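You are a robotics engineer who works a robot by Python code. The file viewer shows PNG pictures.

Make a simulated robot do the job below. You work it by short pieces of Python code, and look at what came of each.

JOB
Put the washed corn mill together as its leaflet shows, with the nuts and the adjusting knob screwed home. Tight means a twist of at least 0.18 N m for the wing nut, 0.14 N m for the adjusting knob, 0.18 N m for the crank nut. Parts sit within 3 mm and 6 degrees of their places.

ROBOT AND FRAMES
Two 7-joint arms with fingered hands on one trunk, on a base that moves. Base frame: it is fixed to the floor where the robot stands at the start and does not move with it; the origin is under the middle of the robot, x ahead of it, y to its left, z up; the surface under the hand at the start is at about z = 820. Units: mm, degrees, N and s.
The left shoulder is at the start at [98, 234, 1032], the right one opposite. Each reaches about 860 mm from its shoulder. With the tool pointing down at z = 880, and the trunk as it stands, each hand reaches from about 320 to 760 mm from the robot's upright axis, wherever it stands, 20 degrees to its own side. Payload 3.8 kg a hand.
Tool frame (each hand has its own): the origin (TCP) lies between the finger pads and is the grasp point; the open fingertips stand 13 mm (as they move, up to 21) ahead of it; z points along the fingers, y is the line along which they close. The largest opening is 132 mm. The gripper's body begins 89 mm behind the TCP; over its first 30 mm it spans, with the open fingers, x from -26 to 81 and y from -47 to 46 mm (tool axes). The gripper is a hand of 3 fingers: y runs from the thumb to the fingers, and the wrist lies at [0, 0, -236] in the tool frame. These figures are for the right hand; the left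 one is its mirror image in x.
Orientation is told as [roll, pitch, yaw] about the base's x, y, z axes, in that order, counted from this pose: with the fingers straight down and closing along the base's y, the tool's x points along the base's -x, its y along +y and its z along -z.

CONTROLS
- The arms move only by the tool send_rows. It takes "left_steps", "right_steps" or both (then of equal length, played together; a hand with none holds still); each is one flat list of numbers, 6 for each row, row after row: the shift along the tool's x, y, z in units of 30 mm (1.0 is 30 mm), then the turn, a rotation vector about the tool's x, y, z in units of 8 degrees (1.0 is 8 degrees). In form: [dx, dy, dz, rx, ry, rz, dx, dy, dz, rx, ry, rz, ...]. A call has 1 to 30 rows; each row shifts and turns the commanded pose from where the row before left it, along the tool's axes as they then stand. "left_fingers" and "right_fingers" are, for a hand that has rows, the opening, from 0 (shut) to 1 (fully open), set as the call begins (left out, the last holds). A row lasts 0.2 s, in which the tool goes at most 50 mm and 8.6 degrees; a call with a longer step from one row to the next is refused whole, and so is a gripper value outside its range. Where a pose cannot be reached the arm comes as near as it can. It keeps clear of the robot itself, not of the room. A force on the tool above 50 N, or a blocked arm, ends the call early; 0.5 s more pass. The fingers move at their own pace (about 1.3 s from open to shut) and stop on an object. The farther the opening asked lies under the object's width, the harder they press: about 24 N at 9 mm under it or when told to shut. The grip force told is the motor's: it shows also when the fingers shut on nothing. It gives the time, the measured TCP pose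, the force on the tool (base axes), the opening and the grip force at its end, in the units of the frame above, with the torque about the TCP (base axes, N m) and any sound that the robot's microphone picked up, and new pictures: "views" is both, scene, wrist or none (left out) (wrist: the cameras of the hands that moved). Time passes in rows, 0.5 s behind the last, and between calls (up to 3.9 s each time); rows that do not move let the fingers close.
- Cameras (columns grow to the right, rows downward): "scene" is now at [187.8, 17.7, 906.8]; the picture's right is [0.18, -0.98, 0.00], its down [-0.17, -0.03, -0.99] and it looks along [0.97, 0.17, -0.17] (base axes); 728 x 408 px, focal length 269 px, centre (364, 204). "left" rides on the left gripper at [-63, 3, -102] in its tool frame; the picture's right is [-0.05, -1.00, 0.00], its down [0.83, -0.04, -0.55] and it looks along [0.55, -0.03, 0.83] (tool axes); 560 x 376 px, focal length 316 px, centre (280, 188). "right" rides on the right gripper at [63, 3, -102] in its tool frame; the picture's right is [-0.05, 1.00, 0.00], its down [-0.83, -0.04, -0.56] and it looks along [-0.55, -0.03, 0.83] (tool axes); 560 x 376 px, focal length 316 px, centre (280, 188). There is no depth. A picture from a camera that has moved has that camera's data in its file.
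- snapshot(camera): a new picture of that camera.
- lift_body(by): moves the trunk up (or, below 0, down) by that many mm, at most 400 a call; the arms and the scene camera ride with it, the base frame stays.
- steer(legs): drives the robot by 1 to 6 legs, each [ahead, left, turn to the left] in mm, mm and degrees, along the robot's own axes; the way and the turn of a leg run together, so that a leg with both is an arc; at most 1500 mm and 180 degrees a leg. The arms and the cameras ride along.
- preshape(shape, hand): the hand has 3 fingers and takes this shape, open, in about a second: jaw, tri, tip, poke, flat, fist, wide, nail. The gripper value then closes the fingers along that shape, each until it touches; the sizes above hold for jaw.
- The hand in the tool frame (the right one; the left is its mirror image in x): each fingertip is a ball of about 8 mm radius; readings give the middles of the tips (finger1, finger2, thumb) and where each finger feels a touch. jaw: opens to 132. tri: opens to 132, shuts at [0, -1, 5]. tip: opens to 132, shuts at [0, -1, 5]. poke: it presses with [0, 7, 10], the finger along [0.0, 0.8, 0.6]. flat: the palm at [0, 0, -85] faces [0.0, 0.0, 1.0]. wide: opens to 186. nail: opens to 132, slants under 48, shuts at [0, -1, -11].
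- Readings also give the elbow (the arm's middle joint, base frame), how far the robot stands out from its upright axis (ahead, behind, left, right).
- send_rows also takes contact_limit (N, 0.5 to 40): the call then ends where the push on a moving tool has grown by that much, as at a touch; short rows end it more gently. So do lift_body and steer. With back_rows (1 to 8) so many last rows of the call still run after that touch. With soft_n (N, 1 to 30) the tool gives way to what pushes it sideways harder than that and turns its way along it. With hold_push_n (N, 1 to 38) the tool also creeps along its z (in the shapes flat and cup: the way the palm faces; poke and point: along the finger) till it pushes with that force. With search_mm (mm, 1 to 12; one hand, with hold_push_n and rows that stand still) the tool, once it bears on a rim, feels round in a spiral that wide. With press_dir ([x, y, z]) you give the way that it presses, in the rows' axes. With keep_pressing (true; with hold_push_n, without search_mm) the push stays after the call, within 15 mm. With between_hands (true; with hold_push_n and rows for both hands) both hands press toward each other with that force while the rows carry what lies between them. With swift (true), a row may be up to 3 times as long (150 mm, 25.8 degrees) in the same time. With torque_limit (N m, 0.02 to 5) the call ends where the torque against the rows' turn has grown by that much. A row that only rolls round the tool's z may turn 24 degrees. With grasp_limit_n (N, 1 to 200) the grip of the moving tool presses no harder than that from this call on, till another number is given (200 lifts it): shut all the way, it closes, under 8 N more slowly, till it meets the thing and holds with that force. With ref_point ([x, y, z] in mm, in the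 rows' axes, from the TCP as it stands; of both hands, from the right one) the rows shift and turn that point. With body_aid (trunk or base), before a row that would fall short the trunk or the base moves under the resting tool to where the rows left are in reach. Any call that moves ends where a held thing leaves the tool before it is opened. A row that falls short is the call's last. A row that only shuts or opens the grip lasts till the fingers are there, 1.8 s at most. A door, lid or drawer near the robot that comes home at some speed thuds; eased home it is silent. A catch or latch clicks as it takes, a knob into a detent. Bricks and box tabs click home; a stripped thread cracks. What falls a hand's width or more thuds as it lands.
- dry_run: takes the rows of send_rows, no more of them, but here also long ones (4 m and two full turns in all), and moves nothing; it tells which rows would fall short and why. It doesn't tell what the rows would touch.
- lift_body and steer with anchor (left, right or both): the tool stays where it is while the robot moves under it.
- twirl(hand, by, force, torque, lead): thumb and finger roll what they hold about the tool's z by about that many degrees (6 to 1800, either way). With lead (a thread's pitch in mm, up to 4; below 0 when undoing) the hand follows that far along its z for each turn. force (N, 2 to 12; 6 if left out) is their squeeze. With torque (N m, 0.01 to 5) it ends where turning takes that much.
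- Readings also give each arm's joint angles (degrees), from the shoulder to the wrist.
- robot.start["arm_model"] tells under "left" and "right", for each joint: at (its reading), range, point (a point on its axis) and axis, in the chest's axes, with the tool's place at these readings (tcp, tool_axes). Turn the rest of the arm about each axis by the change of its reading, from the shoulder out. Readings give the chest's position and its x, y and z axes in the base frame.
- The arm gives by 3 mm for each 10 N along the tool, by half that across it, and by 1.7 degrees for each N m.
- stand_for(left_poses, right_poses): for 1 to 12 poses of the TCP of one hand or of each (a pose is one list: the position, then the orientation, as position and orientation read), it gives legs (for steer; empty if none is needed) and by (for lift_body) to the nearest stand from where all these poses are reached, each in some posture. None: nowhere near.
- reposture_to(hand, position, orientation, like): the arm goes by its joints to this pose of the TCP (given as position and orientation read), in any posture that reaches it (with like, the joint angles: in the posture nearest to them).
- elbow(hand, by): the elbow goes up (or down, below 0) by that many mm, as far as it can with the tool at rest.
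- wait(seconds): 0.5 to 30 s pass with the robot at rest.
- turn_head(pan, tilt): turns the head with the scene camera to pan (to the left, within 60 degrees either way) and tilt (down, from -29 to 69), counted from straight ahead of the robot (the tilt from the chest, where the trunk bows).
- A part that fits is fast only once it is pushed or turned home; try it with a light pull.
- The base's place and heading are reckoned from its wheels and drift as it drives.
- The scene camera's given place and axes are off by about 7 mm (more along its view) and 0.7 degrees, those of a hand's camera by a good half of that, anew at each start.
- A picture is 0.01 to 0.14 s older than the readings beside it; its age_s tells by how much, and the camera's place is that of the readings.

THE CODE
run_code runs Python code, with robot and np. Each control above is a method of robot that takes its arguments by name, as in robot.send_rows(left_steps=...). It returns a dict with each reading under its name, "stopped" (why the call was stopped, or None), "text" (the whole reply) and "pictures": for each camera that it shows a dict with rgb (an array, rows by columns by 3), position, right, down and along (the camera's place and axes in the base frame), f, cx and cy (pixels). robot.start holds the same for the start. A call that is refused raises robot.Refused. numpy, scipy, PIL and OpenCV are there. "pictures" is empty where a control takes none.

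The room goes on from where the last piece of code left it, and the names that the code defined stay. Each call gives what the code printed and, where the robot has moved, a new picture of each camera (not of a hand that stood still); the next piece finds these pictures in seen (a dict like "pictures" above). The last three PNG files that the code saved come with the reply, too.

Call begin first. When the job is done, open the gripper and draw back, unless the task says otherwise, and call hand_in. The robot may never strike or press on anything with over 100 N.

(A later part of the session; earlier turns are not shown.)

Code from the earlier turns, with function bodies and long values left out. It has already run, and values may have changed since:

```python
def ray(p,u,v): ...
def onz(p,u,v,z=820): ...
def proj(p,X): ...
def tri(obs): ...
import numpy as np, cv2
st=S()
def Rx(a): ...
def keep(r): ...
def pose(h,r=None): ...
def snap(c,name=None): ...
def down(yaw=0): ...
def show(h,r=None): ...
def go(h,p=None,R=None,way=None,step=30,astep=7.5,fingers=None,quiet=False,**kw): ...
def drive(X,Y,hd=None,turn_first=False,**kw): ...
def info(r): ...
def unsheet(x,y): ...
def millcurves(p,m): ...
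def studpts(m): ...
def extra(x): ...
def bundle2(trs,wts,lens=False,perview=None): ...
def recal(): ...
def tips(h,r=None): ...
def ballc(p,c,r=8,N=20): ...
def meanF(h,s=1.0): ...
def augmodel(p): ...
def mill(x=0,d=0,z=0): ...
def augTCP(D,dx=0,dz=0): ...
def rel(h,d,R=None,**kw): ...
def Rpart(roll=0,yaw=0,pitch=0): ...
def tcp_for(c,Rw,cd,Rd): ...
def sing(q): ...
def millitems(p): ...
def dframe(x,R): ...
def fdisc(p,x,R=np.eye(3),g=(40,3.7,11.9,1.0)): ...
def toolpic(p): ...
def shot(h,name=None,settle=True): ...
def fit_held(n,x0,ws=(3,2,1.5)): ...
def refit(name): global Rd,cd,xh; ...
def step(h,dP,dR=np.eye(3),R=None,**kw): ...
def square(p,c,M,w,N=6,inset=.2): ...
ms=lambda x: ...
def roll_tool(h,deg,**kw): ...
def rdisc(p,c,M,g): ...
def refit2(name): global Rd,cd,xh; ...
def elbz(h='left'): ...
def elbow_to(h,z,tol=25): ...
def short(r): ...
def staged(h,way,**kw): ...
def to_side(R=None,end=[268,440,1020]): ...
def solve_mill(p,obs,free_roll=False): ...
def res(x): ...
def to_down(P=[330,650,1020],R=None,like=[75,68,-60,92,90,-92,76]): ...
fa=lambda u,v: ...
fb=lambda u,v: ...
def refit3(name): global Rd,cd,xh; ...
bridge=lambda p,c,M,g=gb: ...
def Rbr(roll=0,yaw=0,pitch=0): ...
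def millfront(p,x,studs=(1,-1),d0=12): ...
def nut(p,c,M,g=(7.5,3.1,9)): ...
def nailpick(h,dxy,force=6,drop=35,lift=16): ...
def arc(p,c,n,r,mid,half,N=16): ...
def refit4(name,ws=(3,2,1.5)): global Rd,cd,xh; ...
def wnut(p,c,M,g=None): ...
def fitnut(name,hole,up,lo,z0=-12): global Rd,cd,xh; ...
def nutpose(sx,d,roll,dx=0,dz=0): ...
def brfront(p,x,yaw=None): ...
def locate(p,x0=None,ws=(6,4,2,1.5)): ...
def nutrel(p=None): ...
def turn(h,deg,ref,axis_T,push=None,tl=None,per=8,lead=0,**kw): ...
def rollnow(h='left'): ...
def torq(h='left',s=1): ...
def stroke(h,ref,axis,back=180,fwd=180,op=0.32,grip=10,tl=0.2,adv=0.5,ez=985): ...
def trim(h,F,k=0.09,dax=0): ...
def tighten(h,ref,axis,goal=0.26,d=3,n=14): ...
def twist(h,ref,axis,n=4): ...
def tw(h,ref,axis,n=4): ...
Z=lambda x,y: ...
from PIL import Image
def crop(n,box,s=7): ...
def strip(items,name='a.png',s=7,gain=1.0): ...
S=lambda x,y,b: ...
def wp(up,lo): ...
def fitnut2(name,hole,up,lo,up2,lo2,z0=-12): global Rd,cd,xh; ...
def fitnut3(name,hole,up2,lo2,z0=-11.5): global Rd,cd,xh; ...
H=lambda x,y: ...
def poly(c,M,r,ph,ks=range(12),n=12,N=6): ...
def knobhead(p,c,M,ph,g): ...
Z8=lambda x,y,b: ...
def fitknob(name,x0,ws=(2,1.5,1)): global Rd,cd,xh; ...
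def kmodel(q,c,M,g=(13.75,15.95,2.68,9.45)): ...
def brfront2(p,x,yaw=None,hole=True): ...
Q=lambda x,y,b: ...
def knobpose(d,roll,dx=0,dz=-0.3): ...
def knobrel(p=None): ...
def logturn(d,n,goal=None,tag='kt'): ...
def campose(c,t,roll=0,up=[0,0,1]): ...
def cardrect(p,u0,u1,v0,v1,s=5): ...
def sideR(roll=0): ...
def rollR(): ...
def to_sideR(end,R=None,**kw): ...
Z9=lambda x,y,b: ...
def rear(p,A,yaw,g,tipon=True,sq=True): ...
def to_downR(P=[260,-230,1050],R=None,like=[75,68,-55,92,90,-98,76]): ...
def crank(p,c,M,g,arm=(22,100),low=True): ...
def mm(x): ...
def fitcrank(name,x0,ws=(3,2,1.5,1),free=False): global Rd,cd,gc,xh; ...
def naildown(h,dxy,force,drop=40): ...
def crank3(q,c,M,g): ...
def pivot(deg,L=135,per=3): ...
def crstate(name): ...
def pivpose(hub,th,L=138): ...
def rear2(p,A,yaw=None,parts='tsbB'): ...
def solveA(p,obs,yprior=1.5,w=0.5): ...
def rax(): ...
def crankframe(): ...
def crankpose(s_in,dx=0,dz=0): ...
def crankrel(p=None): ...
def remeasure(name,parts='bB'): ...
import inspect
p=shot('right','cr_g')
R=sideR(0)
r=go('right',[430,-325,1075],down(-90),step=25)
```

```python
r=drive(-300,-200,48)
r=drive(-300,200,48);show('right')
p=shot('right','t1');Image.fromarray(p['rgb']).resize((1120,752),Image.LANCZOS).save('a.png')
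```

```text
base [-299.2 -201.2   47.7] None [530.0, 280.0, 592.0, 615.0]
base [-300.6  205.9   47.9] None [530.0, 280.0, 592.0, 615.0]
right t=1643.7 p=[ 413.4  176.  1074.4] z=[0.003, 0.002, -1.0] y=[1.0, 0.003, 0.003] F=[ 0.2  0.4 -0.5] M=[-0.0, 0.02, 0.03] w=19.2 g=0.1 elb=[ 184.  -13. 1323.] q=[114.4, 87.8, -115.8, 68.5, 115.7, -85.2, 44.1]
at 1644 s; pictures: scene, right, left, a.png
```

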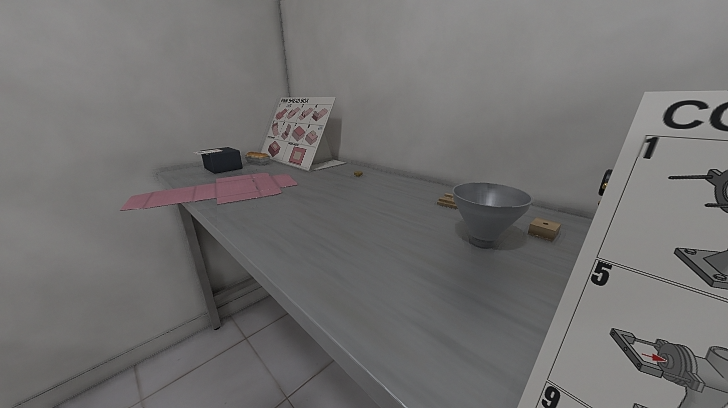

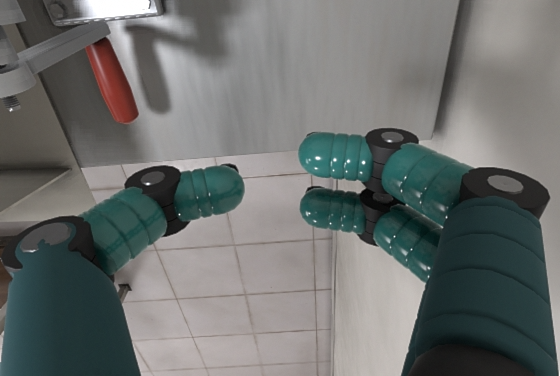

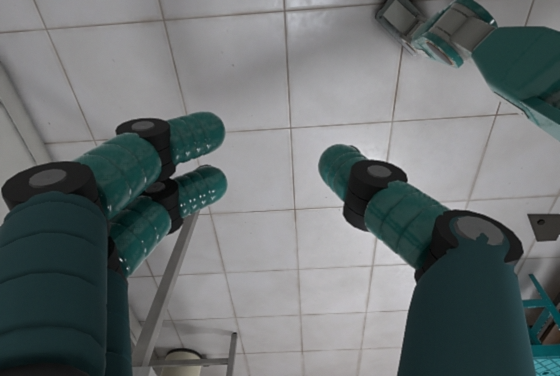

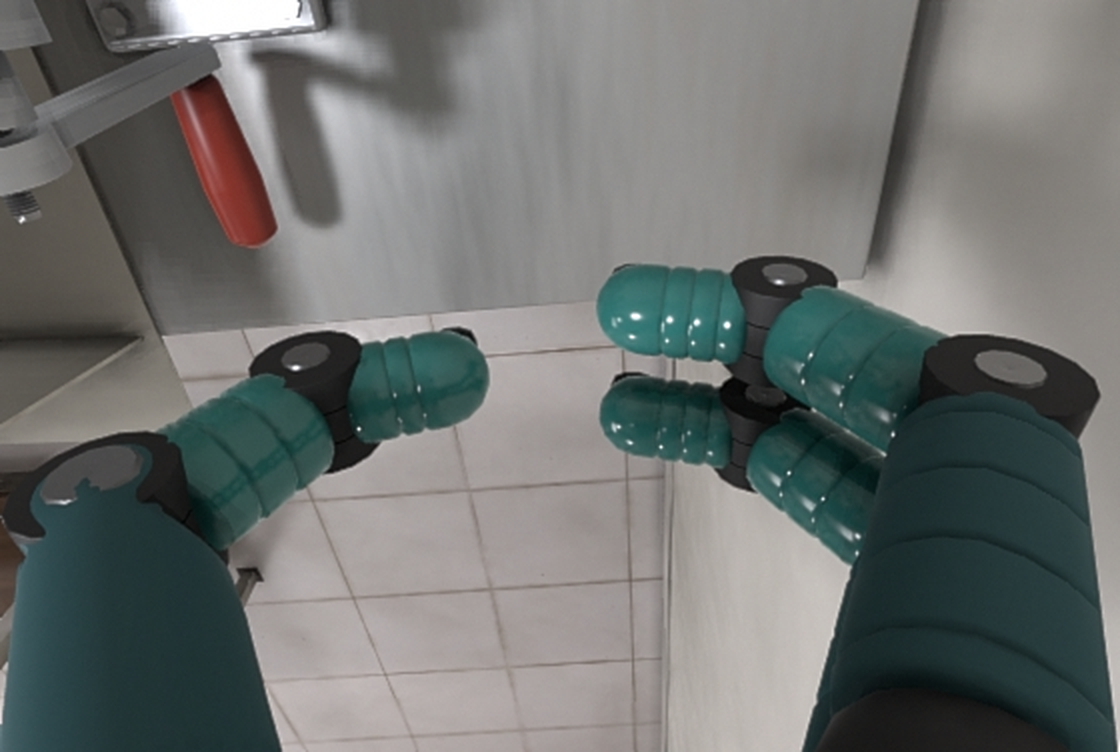

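```python
r=drive(-300,440,48);p=shot('right','t2');a=p['rgb'];q=snap('scene','t2s')
r=drive(-300,680,48);p=shot('right','t3');b=p['rgb']
Image.fromarray(a).resize((1120,752),Image.LANCZOS).save('a.png');Image.fromarray(b).resize((1120,752),Image.LANCZOS).save('b.png')
Image.fromarray(q['rgb']).resize((1456,816),Image.LANCZOS).save('c.png')
```

```text
base [-294.7  441.8   48.3] None [529.0, 280.0, 591.0, 615.0]
base [-306.7  681.3   48.1] None [530.0, 280.0, 592.0, 615.0]
at 1650 s; pictures: scene, right, left, a.png, b.png, c.png
```

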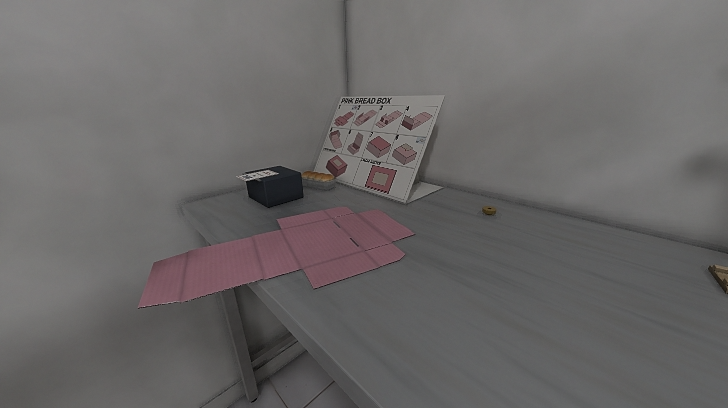

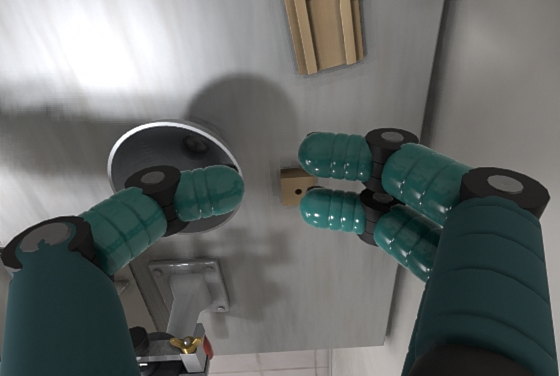

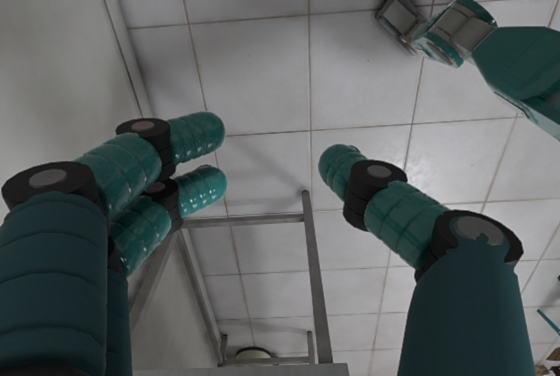

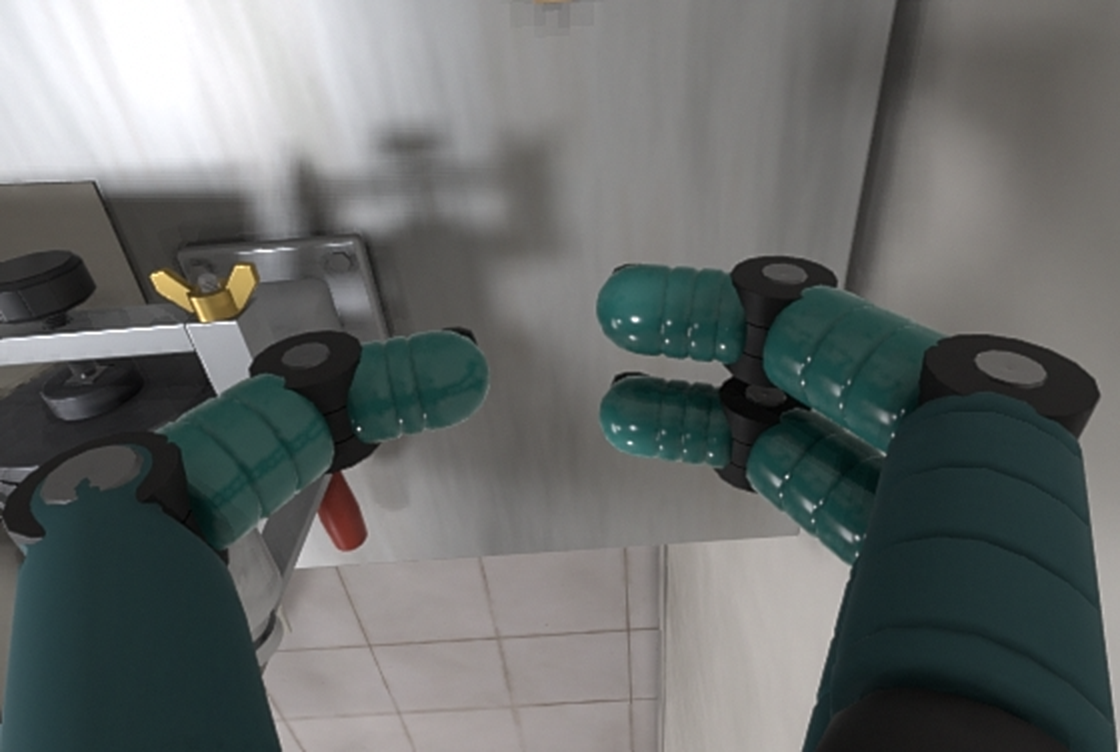

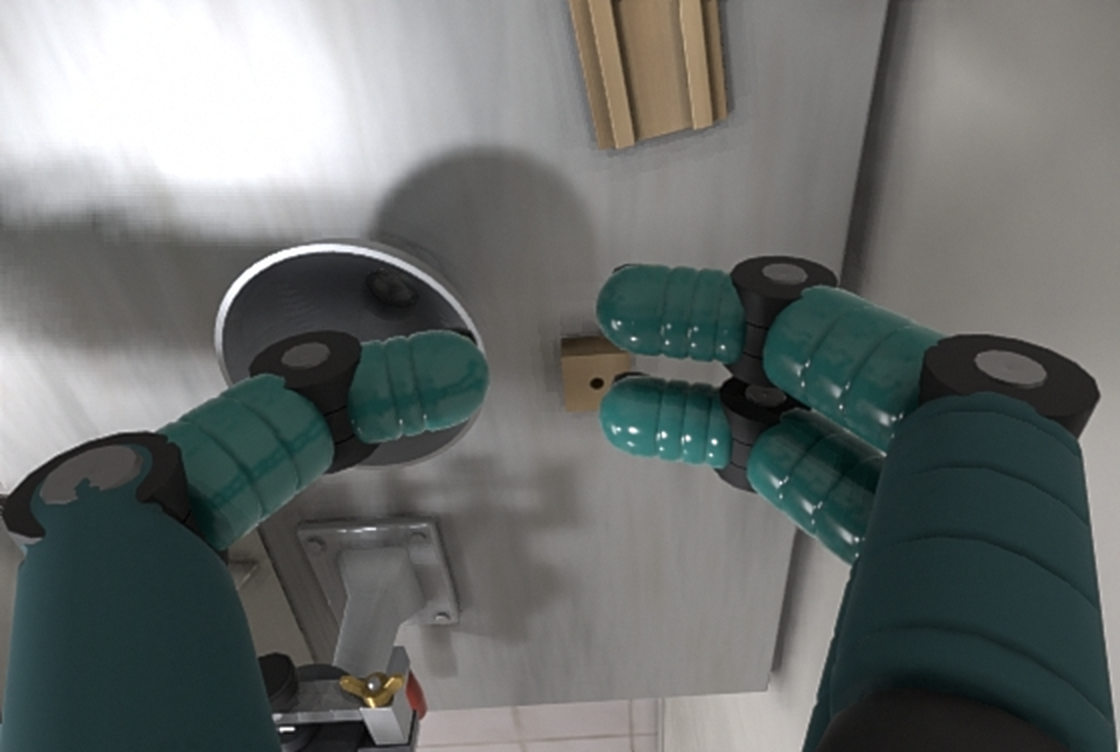

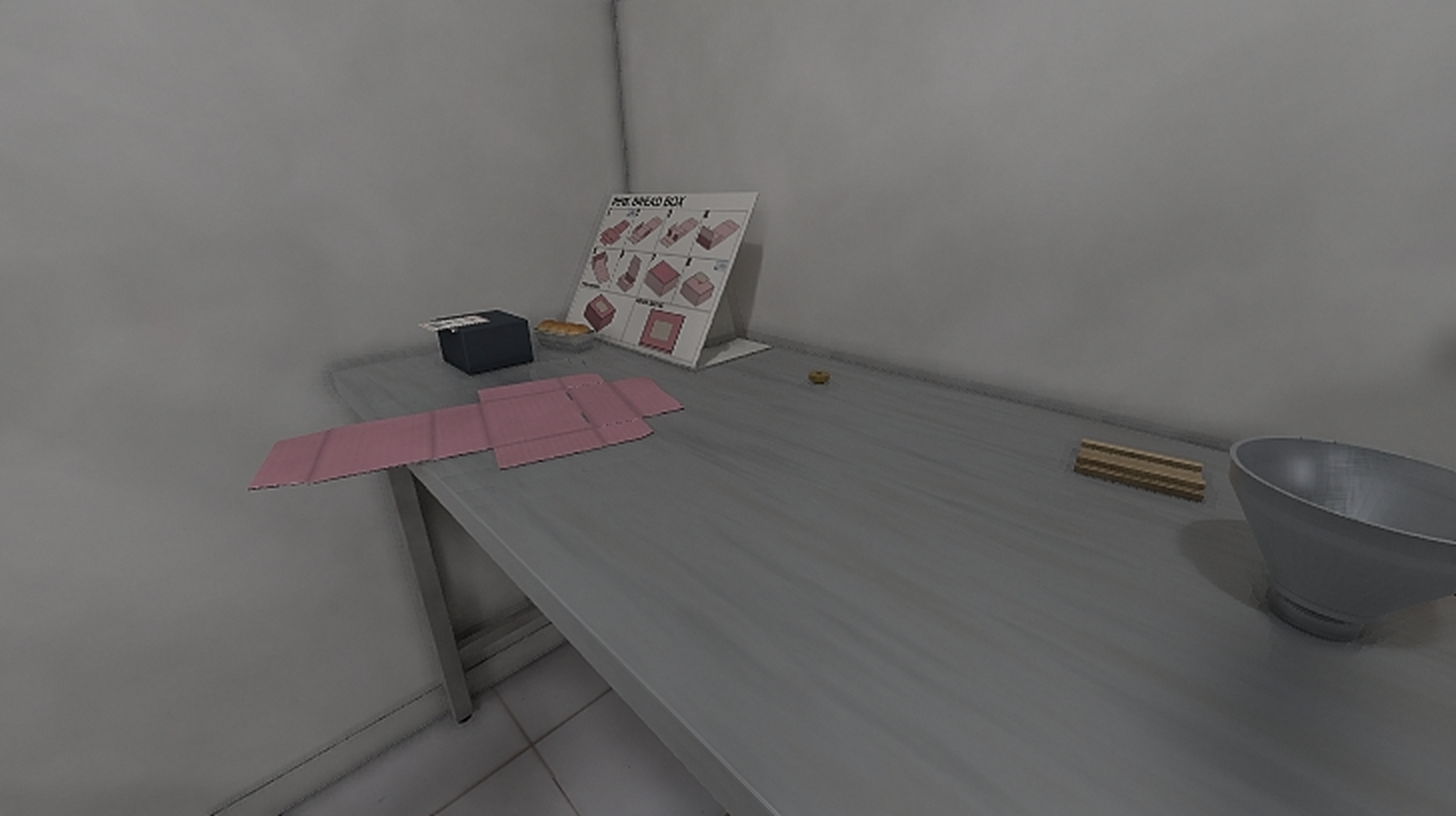

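```python
r=drive(-300,890,48);r=drive(-247,890,48)
q=snap('scene','nut_s');Image.fromarray(q['rgb']).resize((1456,816),Image.LANCZOS).save('c.png')
r=go('right',[462,1062,930],down(-90),step=25,fingers=0.36);info(r)
p=shot('right','u1');Image.fromarray(p['rgb']).resize((1120,752),Image.LANCZOS).save('a.png')
```

```text
base [-297.2  888.3   48.2] None [530.0, 280.0, 592.0, 615.0]
base [-245.2  890.6   48.3] None [529.0, 280.0, 592.0, 615.0]
right t=1656.6 p=[ 463.1 1061.9  938.8] z=[0.01, 0.01, -1.0] y=[1.0, -0.002, 0.01] F=[-0.   0.3 -0.5] M=[0.01, 0.01, -0.01] w=48.4 g=0.0 elb=[ 251.  854. 1235.] q=[95.4, 53.2, -110.7, 41.6, 123.4, -74.1, 49.3] 
  > right joints allow a turn about the tool's z of: [130.0, -220.0]
at 1657 s; pictures: scene, right, left, c.png, a.png
```

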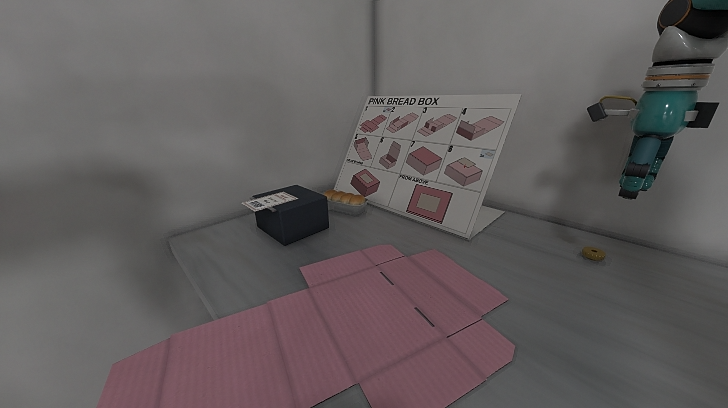

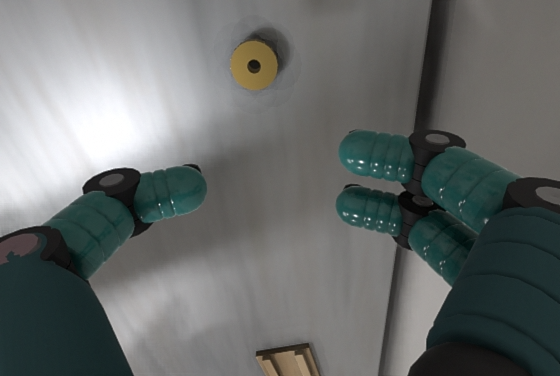

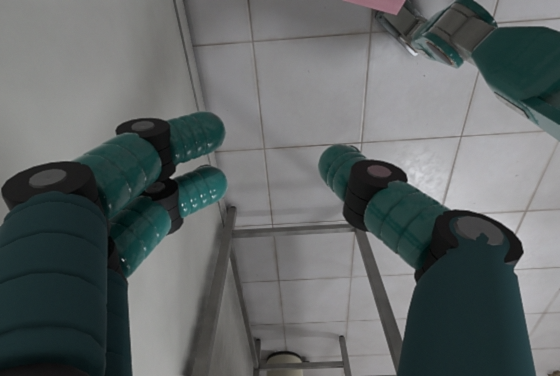

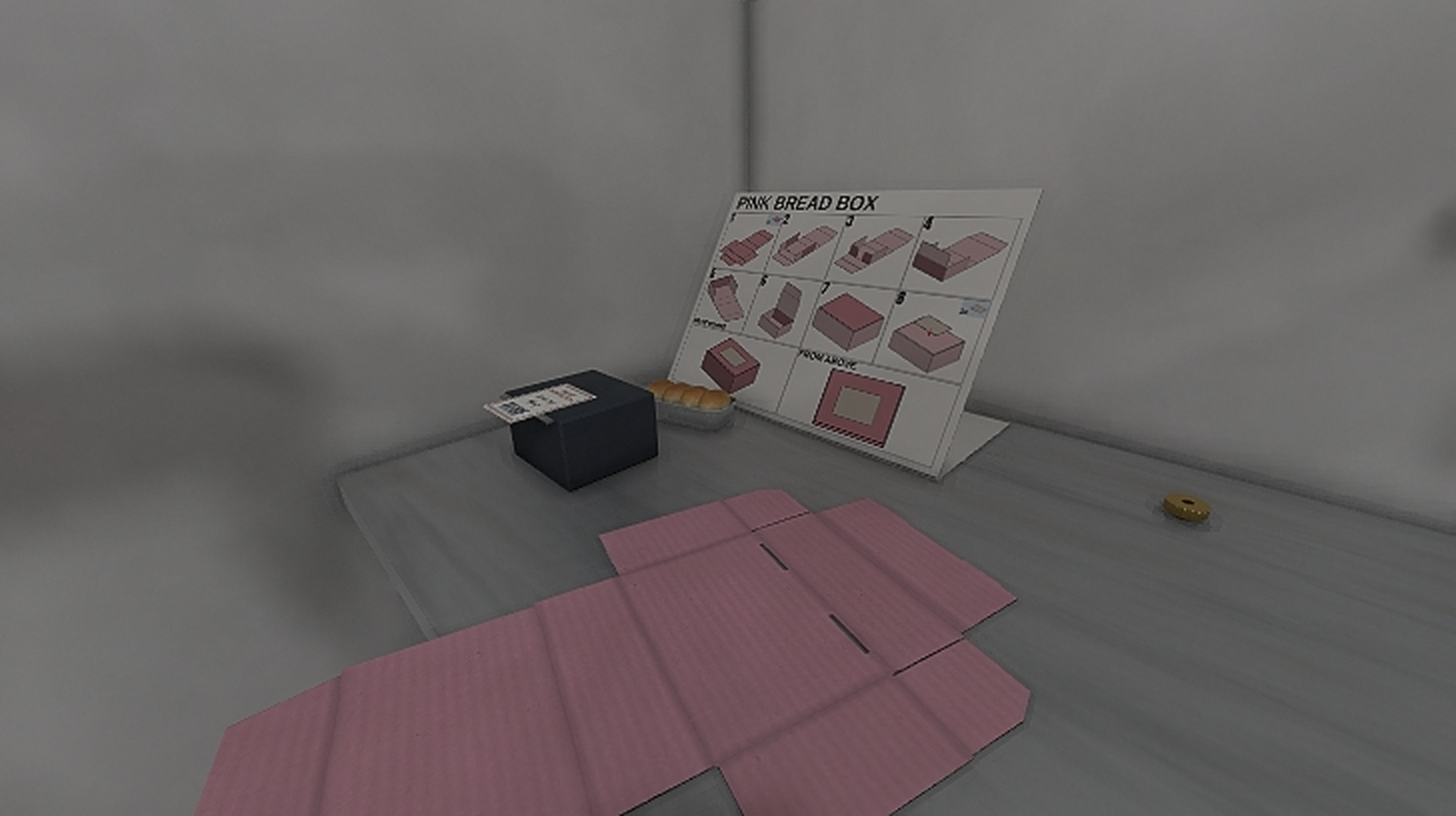

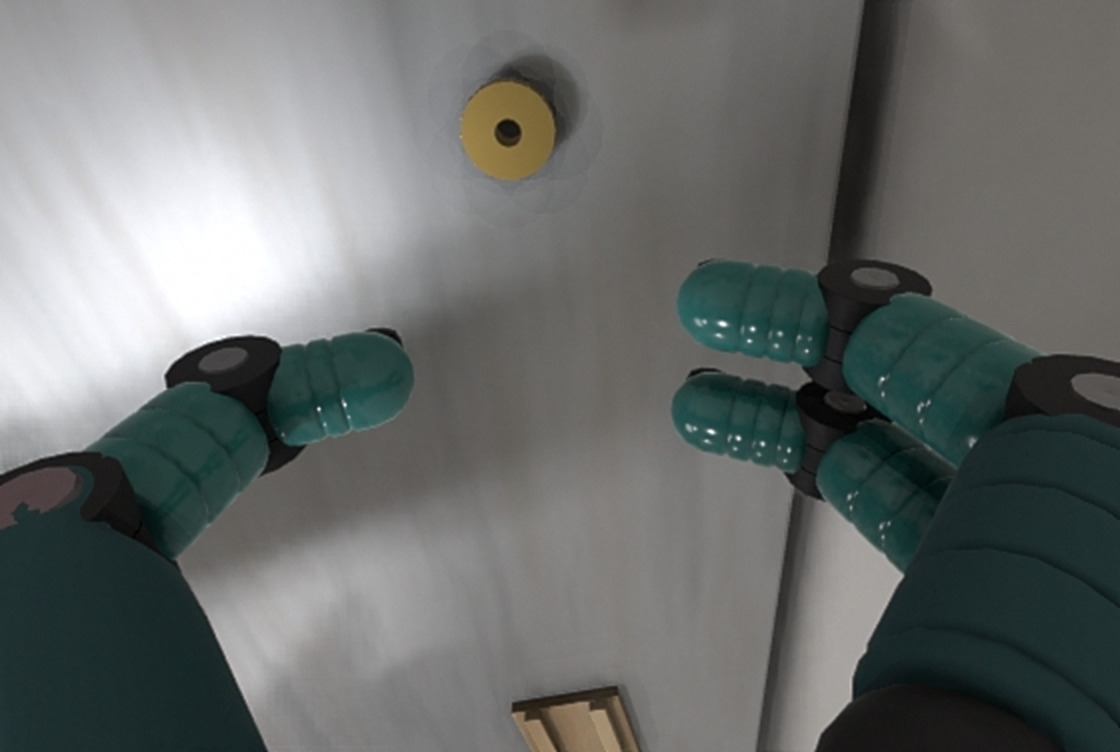

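```python
p=st.pics['u1'];N0=onz(p,*H(508,131),833) if True else None;print(N0,pose('right')[0])
r=go('right',[N0[0],N0[1]+0,880],down(-90),step=10);info(r)
p=shot('right','u2');Image.fromarray(p['rgb']).resize((1120,752),Image.LANCZOS).save('a.png')
strip([('nut_s',(570,238,620,270))],'b.png',16,1.6)
```

```text
[ 451.7 1080.4  833. ] [ 463.2 1061.4  938.7]
right t=1659.0 p=[ 450.  1081.6  880.1] z=[-0.0, -0.003, -1.0] y=[1.0, -0.002, -0.0] F=[-1.1 -0.4 -0.2] M=[-0.04, 0.01, 0.04] w=48.4 g=0.0 elb=[ 243.  883. 1192.] q=[89.0, 46.2, -108.4, 34.4, 122.7, -72.1, 48.8] 
  > right joints allow a turn about the tool's z of: [130.0, -220.0]
at 1659 s; pictures: scene, right, a.png, b.png
```

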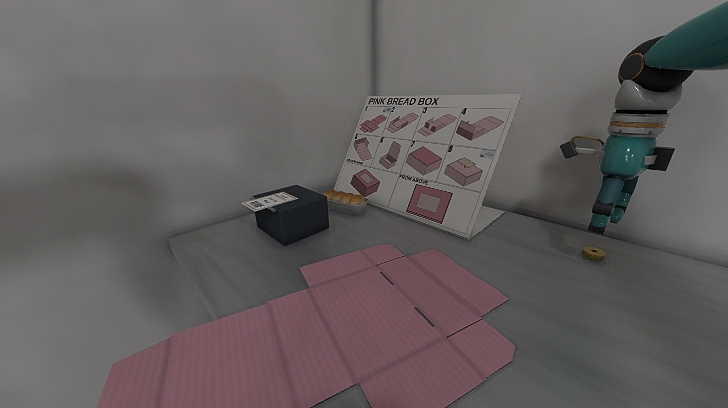

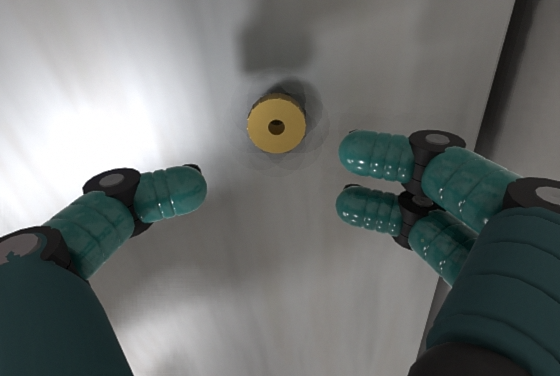

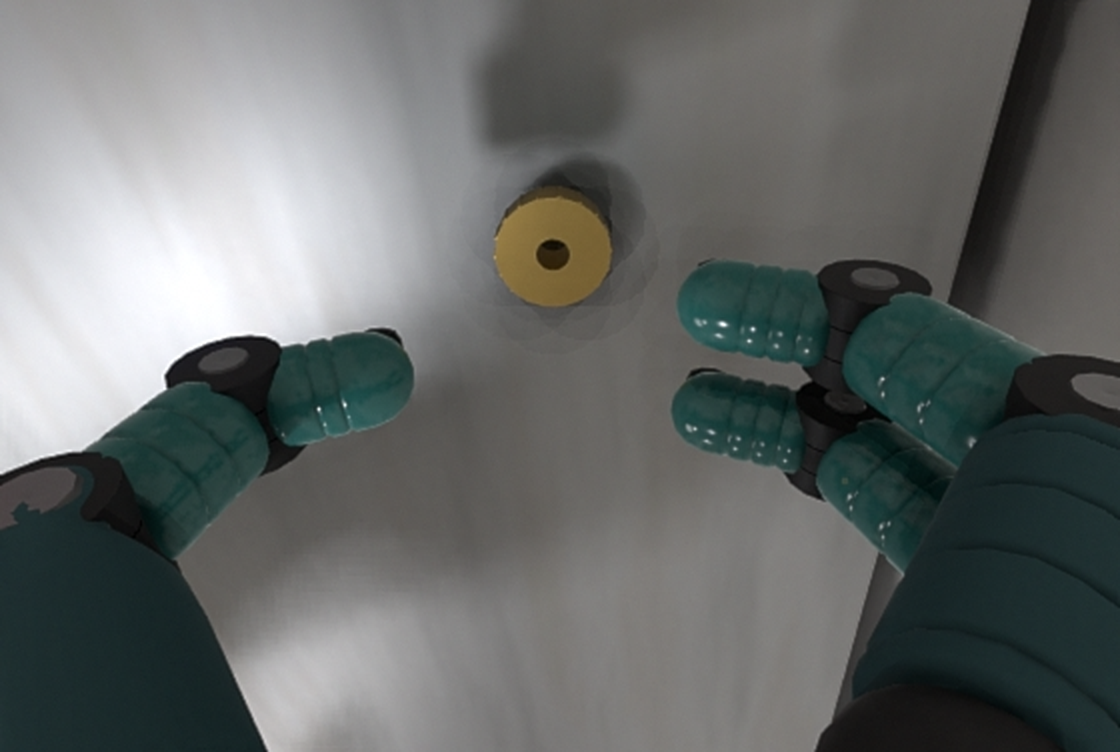

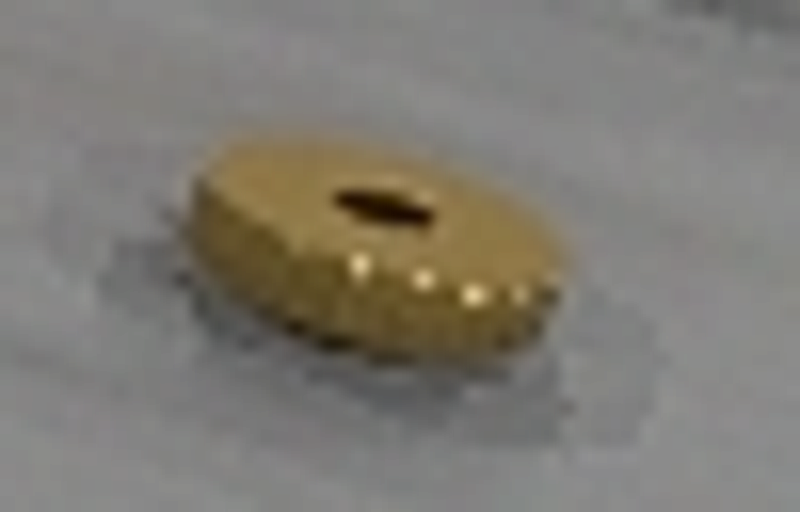

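```python
r=go('right',[400,1085,860],down(-90),step=10)
p=shot('right','u3')
r=go('right',[425,1120,860],down(-90),step=10);info(r)
p=shot('right','u4')
import cv2
def nutblob(p):
    a=p['rgb'].astype(float);m=((a[...,0]-a[...,2])>45)&(a[...,0]>90)&(a[...,0]>a[...,1])
    n,l,s,c=cv2.connectedComponentsWithStats(m.astype(np.uint8));i=1+np.argmax(s[1:,4]);return s[i],c[i]
its=[]
for n in ['u1','u2','u3','u4']:
    s,c=nutblob(st.pics[n]);print(n,s,c);x,y=int(c[0]),int(c[1]);its.append((n,(x-40,y-40,x+40,y+40)))
strip(its,'a.png',5,1.2)
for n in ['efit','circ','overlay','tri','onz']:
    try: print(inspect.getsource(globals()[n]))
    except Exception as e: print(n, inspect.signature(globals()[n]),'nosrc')
```

```text
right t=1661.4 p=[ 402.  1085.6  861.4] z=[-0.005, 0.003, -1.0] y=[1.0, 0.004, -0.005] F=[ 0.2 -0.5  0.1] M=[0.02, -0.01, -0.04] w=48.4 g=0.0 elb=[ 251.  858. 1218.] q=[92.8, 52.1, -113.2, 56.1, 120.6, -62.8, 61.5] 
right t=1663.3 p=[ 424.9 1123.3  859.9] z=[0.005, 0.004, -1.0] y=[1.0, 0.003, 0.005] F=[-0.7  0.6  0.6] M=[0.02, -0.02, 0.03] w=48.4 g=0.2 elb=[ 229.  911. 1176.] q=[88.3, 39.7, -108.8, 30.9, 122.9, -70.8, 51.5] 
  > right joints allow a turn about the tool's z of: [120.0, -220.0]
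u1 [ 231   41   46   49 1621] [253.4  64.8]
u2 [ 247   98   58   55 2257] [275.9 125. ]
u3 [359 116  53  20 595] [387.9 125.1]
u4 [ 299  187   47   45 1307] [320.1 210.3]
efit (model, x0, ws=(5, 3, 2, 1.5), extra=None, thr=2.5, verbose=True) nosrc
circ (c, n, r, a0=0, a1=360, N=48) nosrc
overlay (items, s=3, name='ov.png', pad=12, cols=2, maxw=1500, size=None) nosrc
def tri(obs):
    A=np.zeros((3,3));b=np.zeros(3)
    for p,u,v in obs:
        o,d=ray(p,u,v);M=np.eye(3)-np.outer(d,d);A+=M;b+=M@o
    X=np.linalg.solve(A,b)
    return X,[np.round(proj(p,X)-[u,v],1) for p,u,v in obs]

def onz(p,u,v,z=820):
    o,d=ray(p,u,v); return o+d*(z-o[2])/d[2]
at 1664 s; pictures: scene, right, a.png
```

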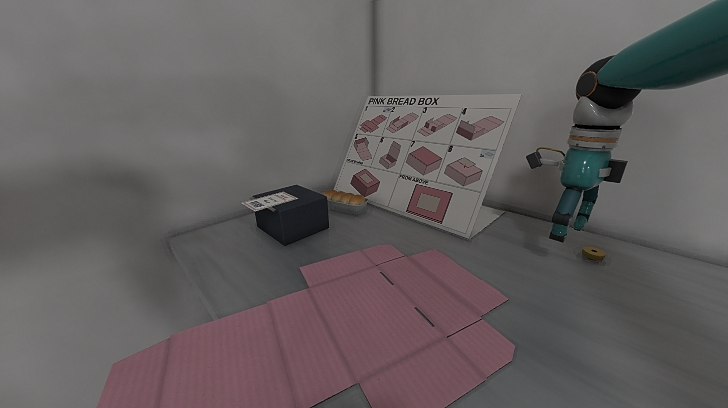

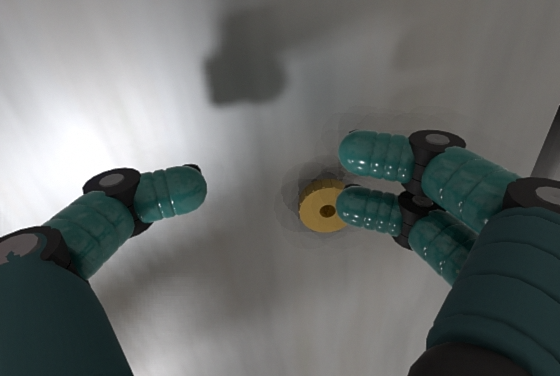

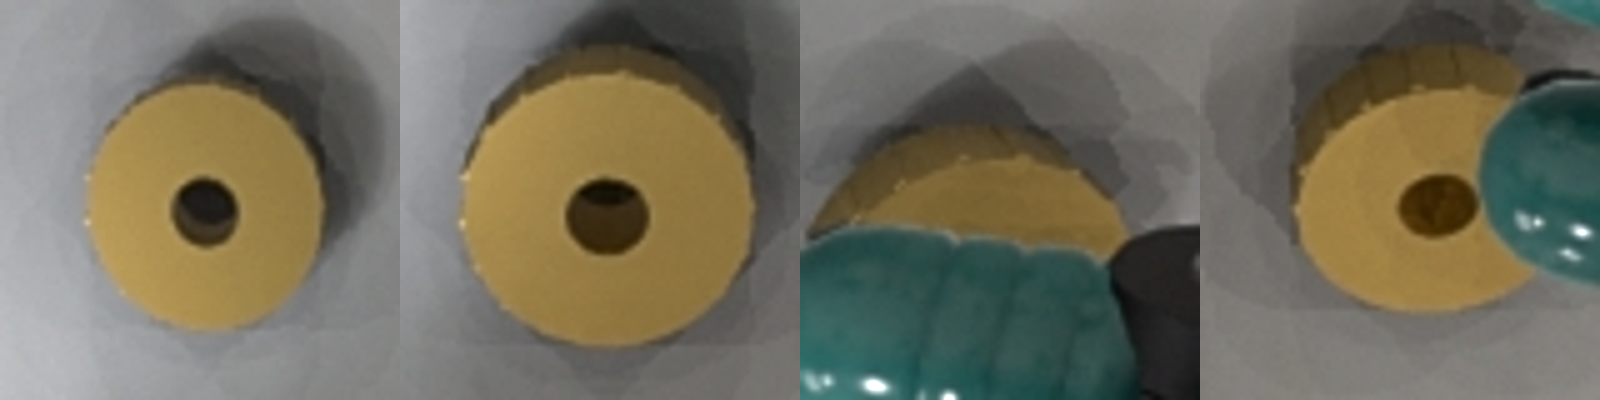

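```python
def cp(i,x,y,s=5,w=400):
    b=its[i][1];return b[0]+(x-i*w+0.5)/s-0.5,b[1]+(y+0.5)/s-0.5
obs=[(st.pics['u1'],*cp(0,204.5,211)),(st.pics['u2'],*cp(1,607.5,216)),(st.pics['u4'],*cp(3,1438,206))]
N,res=tri(obs);print(N,res)
p=st.pics['u2']
print('dia',np.linalg.norm(onz(p,*cp(1,464,212),N[2])-onz(p,*cp(1,752,212),N[2])),'bore',np.linalg.norm(onz(p,*cp(1,566,216),N[2])-onz(p,*cp(1,649,216),N[2])))
# bore depth: near edge... far wall bottom at y=204
far=onz(p,*cp(1,607,255),N[2]);print(far,[ (d,np.round((proj(p,far-[0,0,d])[1]-its[1][1][1]+0.5)*5)) for d in (8,10,12,14,16)])
p=st.pics['u4'];near=onz(p,*cp(3,1430,90),N[2]);print(near,[ (d,np.round((proj(p,near-[0,0,d])-np.array(its[3][1][:2])+0.5)*5)) for d in (6,7,8,9,10,12)])
```

```text
[ 451.3 1079.8  831.6] [array([-0.1, -0. ]), array([ 1.2, -0.7]), array([-1. ,  0.6])]
dia 30.05394898092685 bore 8.674474398546845
[ 450.4 1075.1  831.6] [(8, np.float64(225.0)), (10, np.float64(218.0)), (12, np.float64(211.0)), (14, np.float64(204.0)), (16, np.float64(197.0))]
[ 450.4 1095.4  831.6] [(6, array([223.,  59.])), (7, array([222.,  54.])), (8, array([221.,  49.])), (9, array([220.,  44.])), (10, array([218.,  39.])), (12, array([216.,  29.]))]
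at 1664 s; pictures: none, as the robot has not moved
```

```python
st.N=np.array([451,1080,832.5])
r=go('right',way=[([440,1095,868],down(-90)),([450.5,1080,850],down(-90))],step=8,fingers=0.33);info(r)
p=shot('right','u5');s,c=nutblob(p);print(s,c,r['right_fingertips'])
x,y=int(c[0]),int(c[1]);its=[('u5',(x-80,y-50,x+80,y+50))];strip(its,'a.png',7,1.1)
```

```text
right t=1666.0 p=[ 452.6 1077.1  850.1] z=[-0.005, 0.0, -1.0] y=[1.0, -0.005, -0.005] F=[-0.3  0.2 -0.3] M=[0.02, 0.0, 0.0] w=43.3 g=0.1 elb=[ 239.  888. 1171.] q=[85.4, 44.2, -106.8, 31.1, 122.3, -70.5, 47.3] 
  > right joints allow a turn about the tool's z of: [130.0, -220.0]
[ 241  115   69   63 3090] [275.3 146.6] [[11.9, 29.9, -11.1], [-12.5, 30.7, -11.6], [0.4, -30.7, -12.0]]
at 1666 s; pictures: scene, right, a.png
```

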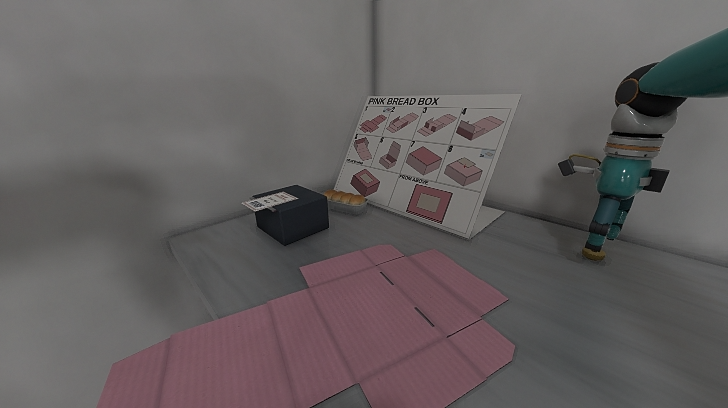

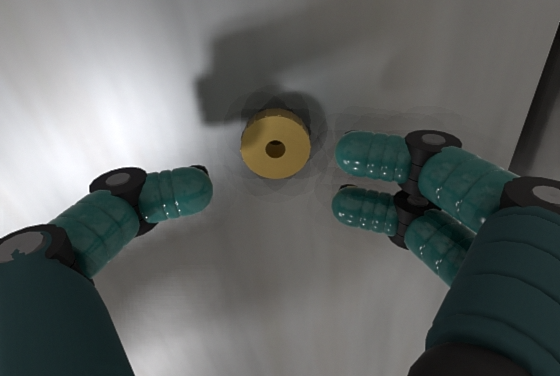

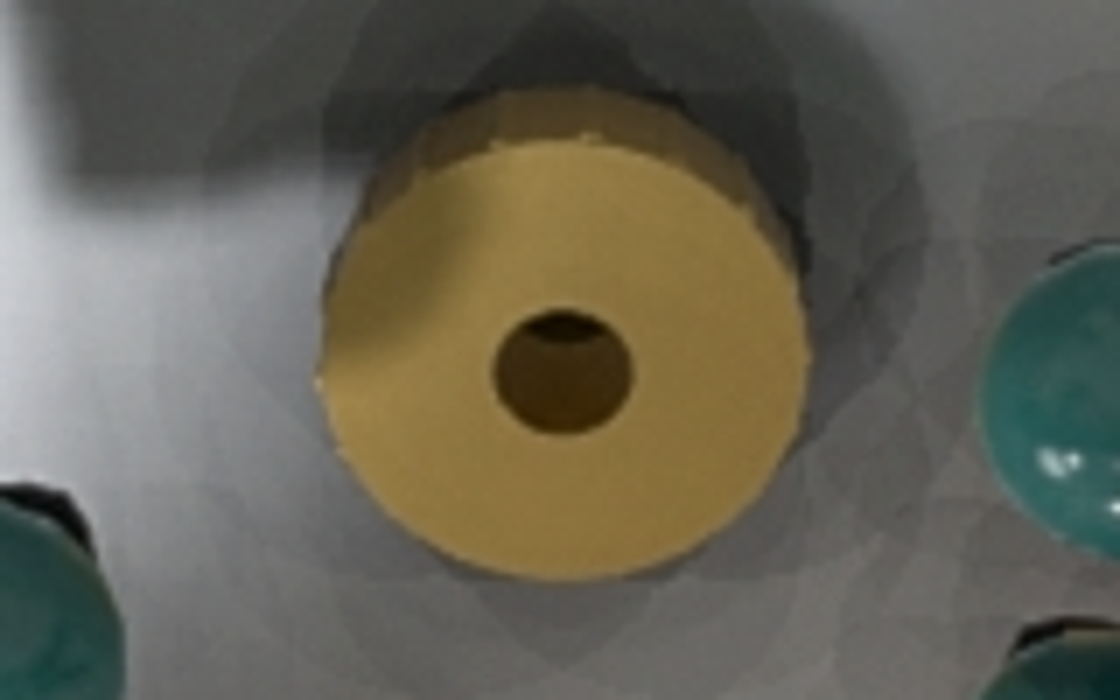

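```python
p=st.pics['u5'];b=its[0][1];u=(b[0]+563.5/7-0.5,b[1]+373/7-0.5)
Nn=onz(p,*u,832.3);P,R=p['tool'];print(Nn,P,R.T@(Nn-P))
d=(Nn-P)[:2]-np.array([1.5,0]);print(d)
r=step('right',[d[0],d[1],-15],step=5)
p=shot('right','u6');s,c=nutblob(p);x,y=int(c[0]),int(c[1]);its=[('u6',(x-80,y-50,x+80,y+50))];strip(its,'a.png',7,1.1)
```

```text
[ 452.1 1079.   832.3] [ 450.6 1078.2  850.6] [ 0.8  1.6 18.3]
[-0.   0.8]
right t=1667.7 p=[ 449.9 1079.6  834.4] z=[-0.005, 0.0, -1.0] y=[1.0, -0.005, -0.005] F=[-0.3 -0.1 -0.2] M=[-0.02, -0.0, 0.02] w=43.3 g=0.1 elb=[ 236.  893. 1158.] q=[83.6, 42.1, -106.0, 27.6, 122.3, -70.4, 45.9]
at 1668 s; pictures: scene, right, a.png
```

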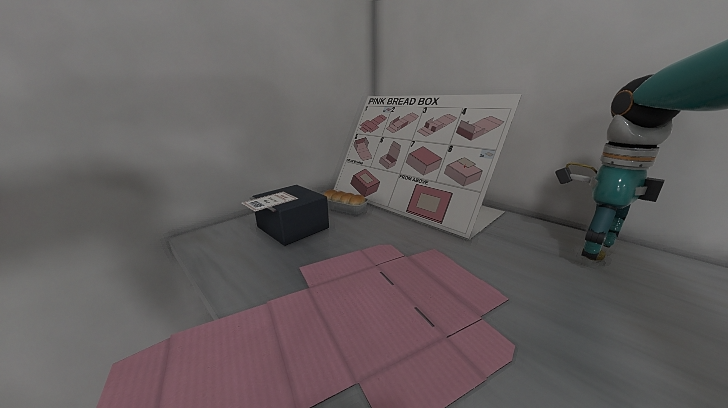

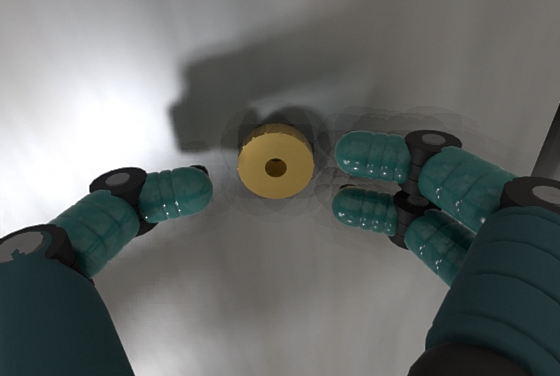

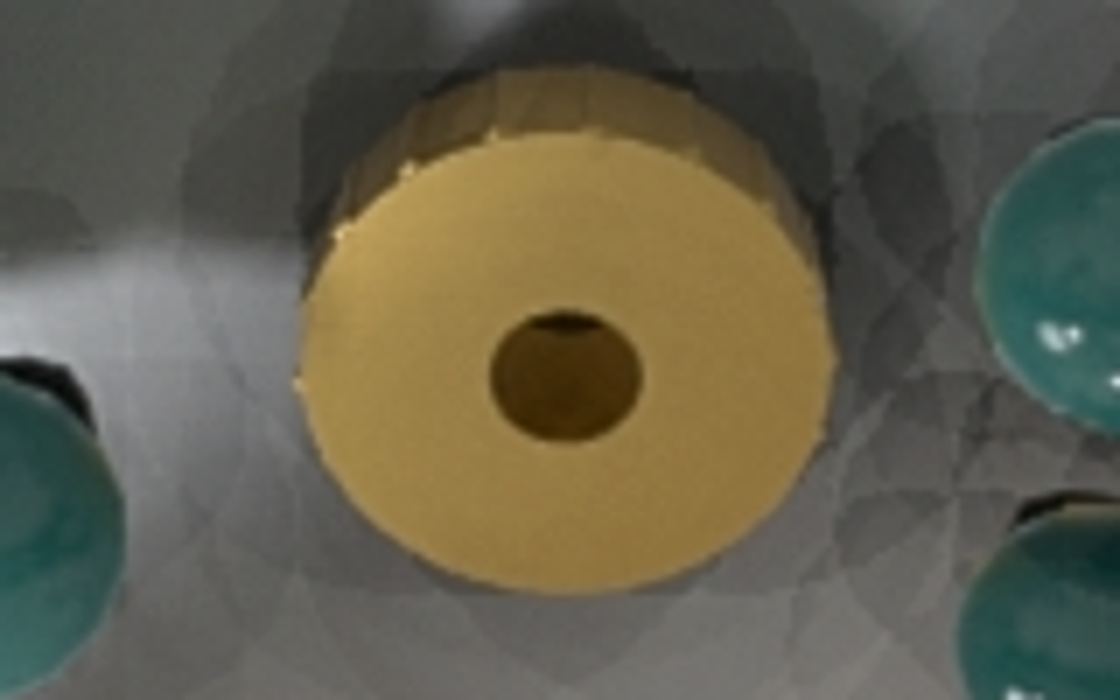

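```python
p=st.pics['u6'];b=its[0][1];u=(b[0]+566.5/7-0.5,b[1]+377/7-0.5)
Nn=onz(p,*u,832.3);P,R=p['tool'];print(Nn,P,R.T@(Nn-P))
r=naildown('right',[0,0],10,drop=24)
p=shot('right','u7');s,c=nutblob(p);x,y=int(c[0]),int(c[1]);its=[('u7',(x-80,y-50,x+80,y+50))];strip(its,'a.png',7,1.1);print(its)
```

```text
[ 451.7 1079.6  832.3] [ 449.8 1079.2  835.5] [0.4 1.9 3.2]
touch [ 450.7 1078.5  821.6] True None
right t=1675.8 p=[ 450.2 1079.1  821.8] z=[-0.003, 0.0, -1.0] y=[1.0, -0.005, -0.003] F=[-1.1 -0.8  2.5] M=[-0.02, -0.03, 0.0] w=20.2 g=9.9 elb=[ 230.  896. 1145.] q=[81.6, 39.8, -104.2, 23.5, 121.4, -70.6, 44.4] 
    right_touch [[6.6, 11.9, -6.8], [-7.1, 13.0, -6.2], [-1.2, -13.7, -10.9]]
[[12.0, 17.0, -11.3], [-11.6, 17.3, -11.0], [0.3, -21.0, -12.3]]
[('u7', (187, 132, 347, 232))]
at 1676 s; pictures: scene, right, a.png
```

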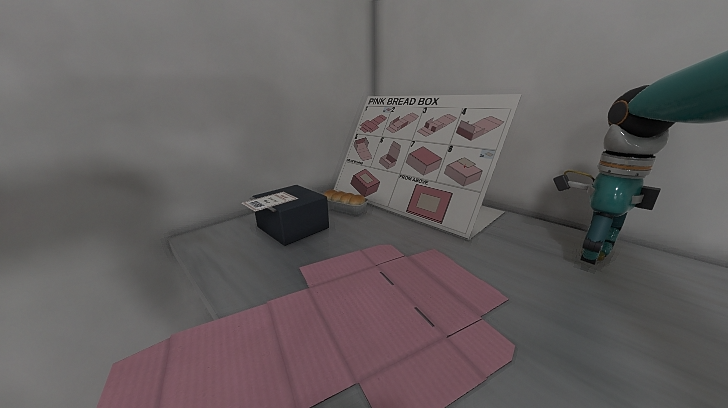

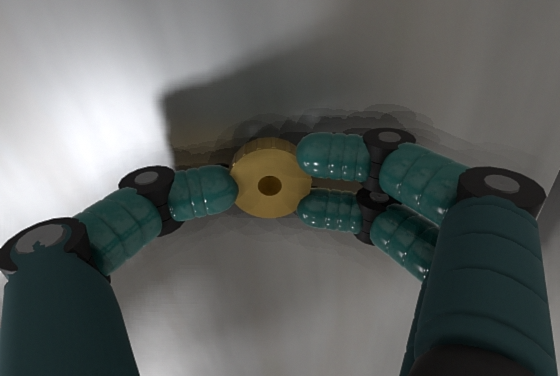

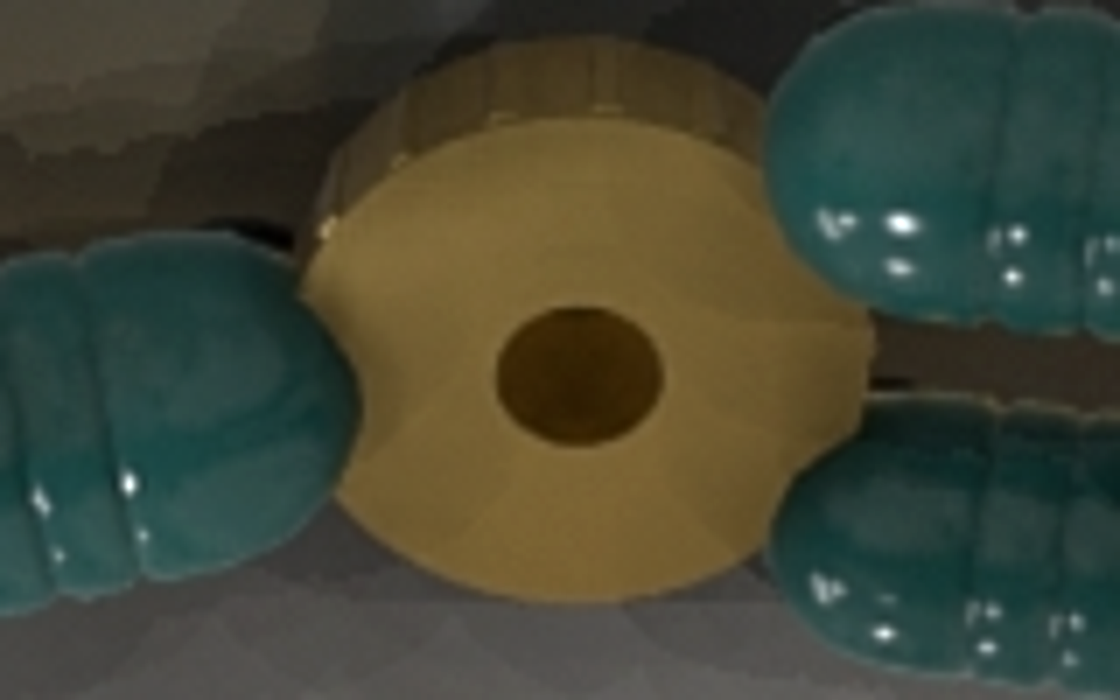

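```python
def toolray(p,u,v):
    o,d=ray(p,u,v);P,R=p['tool'];return R.T@(o-P),R.T@d
p=st.pics['u7'];b=its[0][1];u=(b[0]+581/7-0.5,b[1]+377/7-0.5)
o,d=toolray(p,*u);print('x=0.2:',o+d*(0.2-o[0])/d[0]);print('z=832.3',p['tool'][1].T@(onz(p,*u,832.3)-p['tool'][0]),p['tool'][0])
for z in (828,830,832,834,836):
    f=lambda x,y:onz(p,b[0]+x/7-.5,b[1]+y/7-.5,z)
    print(z,'dia',np.linalg.norm(f(581,116)-f(581,603)).round(1),'bore',np.linalg.norm(f(497,377)-f(665,377)).round(2))
pp=st.pics['u6'];bb=(195,111)
s,c=nutblob(pp);bb=(int(c[0])-80,int(c[1])-50)
f=lambda x,y:onz(pp,bb[0]+x/7-.5,bb[1]+y/7-.5,832.3)
print('u6 dia',np.linalg.norm(f(566,131)-f(566,595)).round(1),'bore',np.linalg.norm(f(490,377)-f(643,377)).round(2))
q=snap('scene','u7s');strip([('u7s',(565,225,625,275))],'b.png',14,2.0)
print(st.last['right_touch'],meanF('right'))
```

```text
x=0.2: [ 0.2 -0.3 -9.5]
z=832.3 [ 0.2 -0.3 -9.5] [ 449.8 1079.5  822.8]
828 dia 31.7 bore 9.18
830 dia 31.1 bore 8.99
832 dia 30.5 bore 8.81
834 dia 29.8 bore 8.63
836 dia 29.2 bore 8.45
u6 dia 30.4 bore 8.72
[[6.6, 11.2, -5.0], [-6.9, 11.3, -4.6], [-0.2, -14.5, -12.4]] (array([ 1. , -0.1,  1.9]), array([-0., -0., -0.]))
at 1677 s; pictures: scene, b.png
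```

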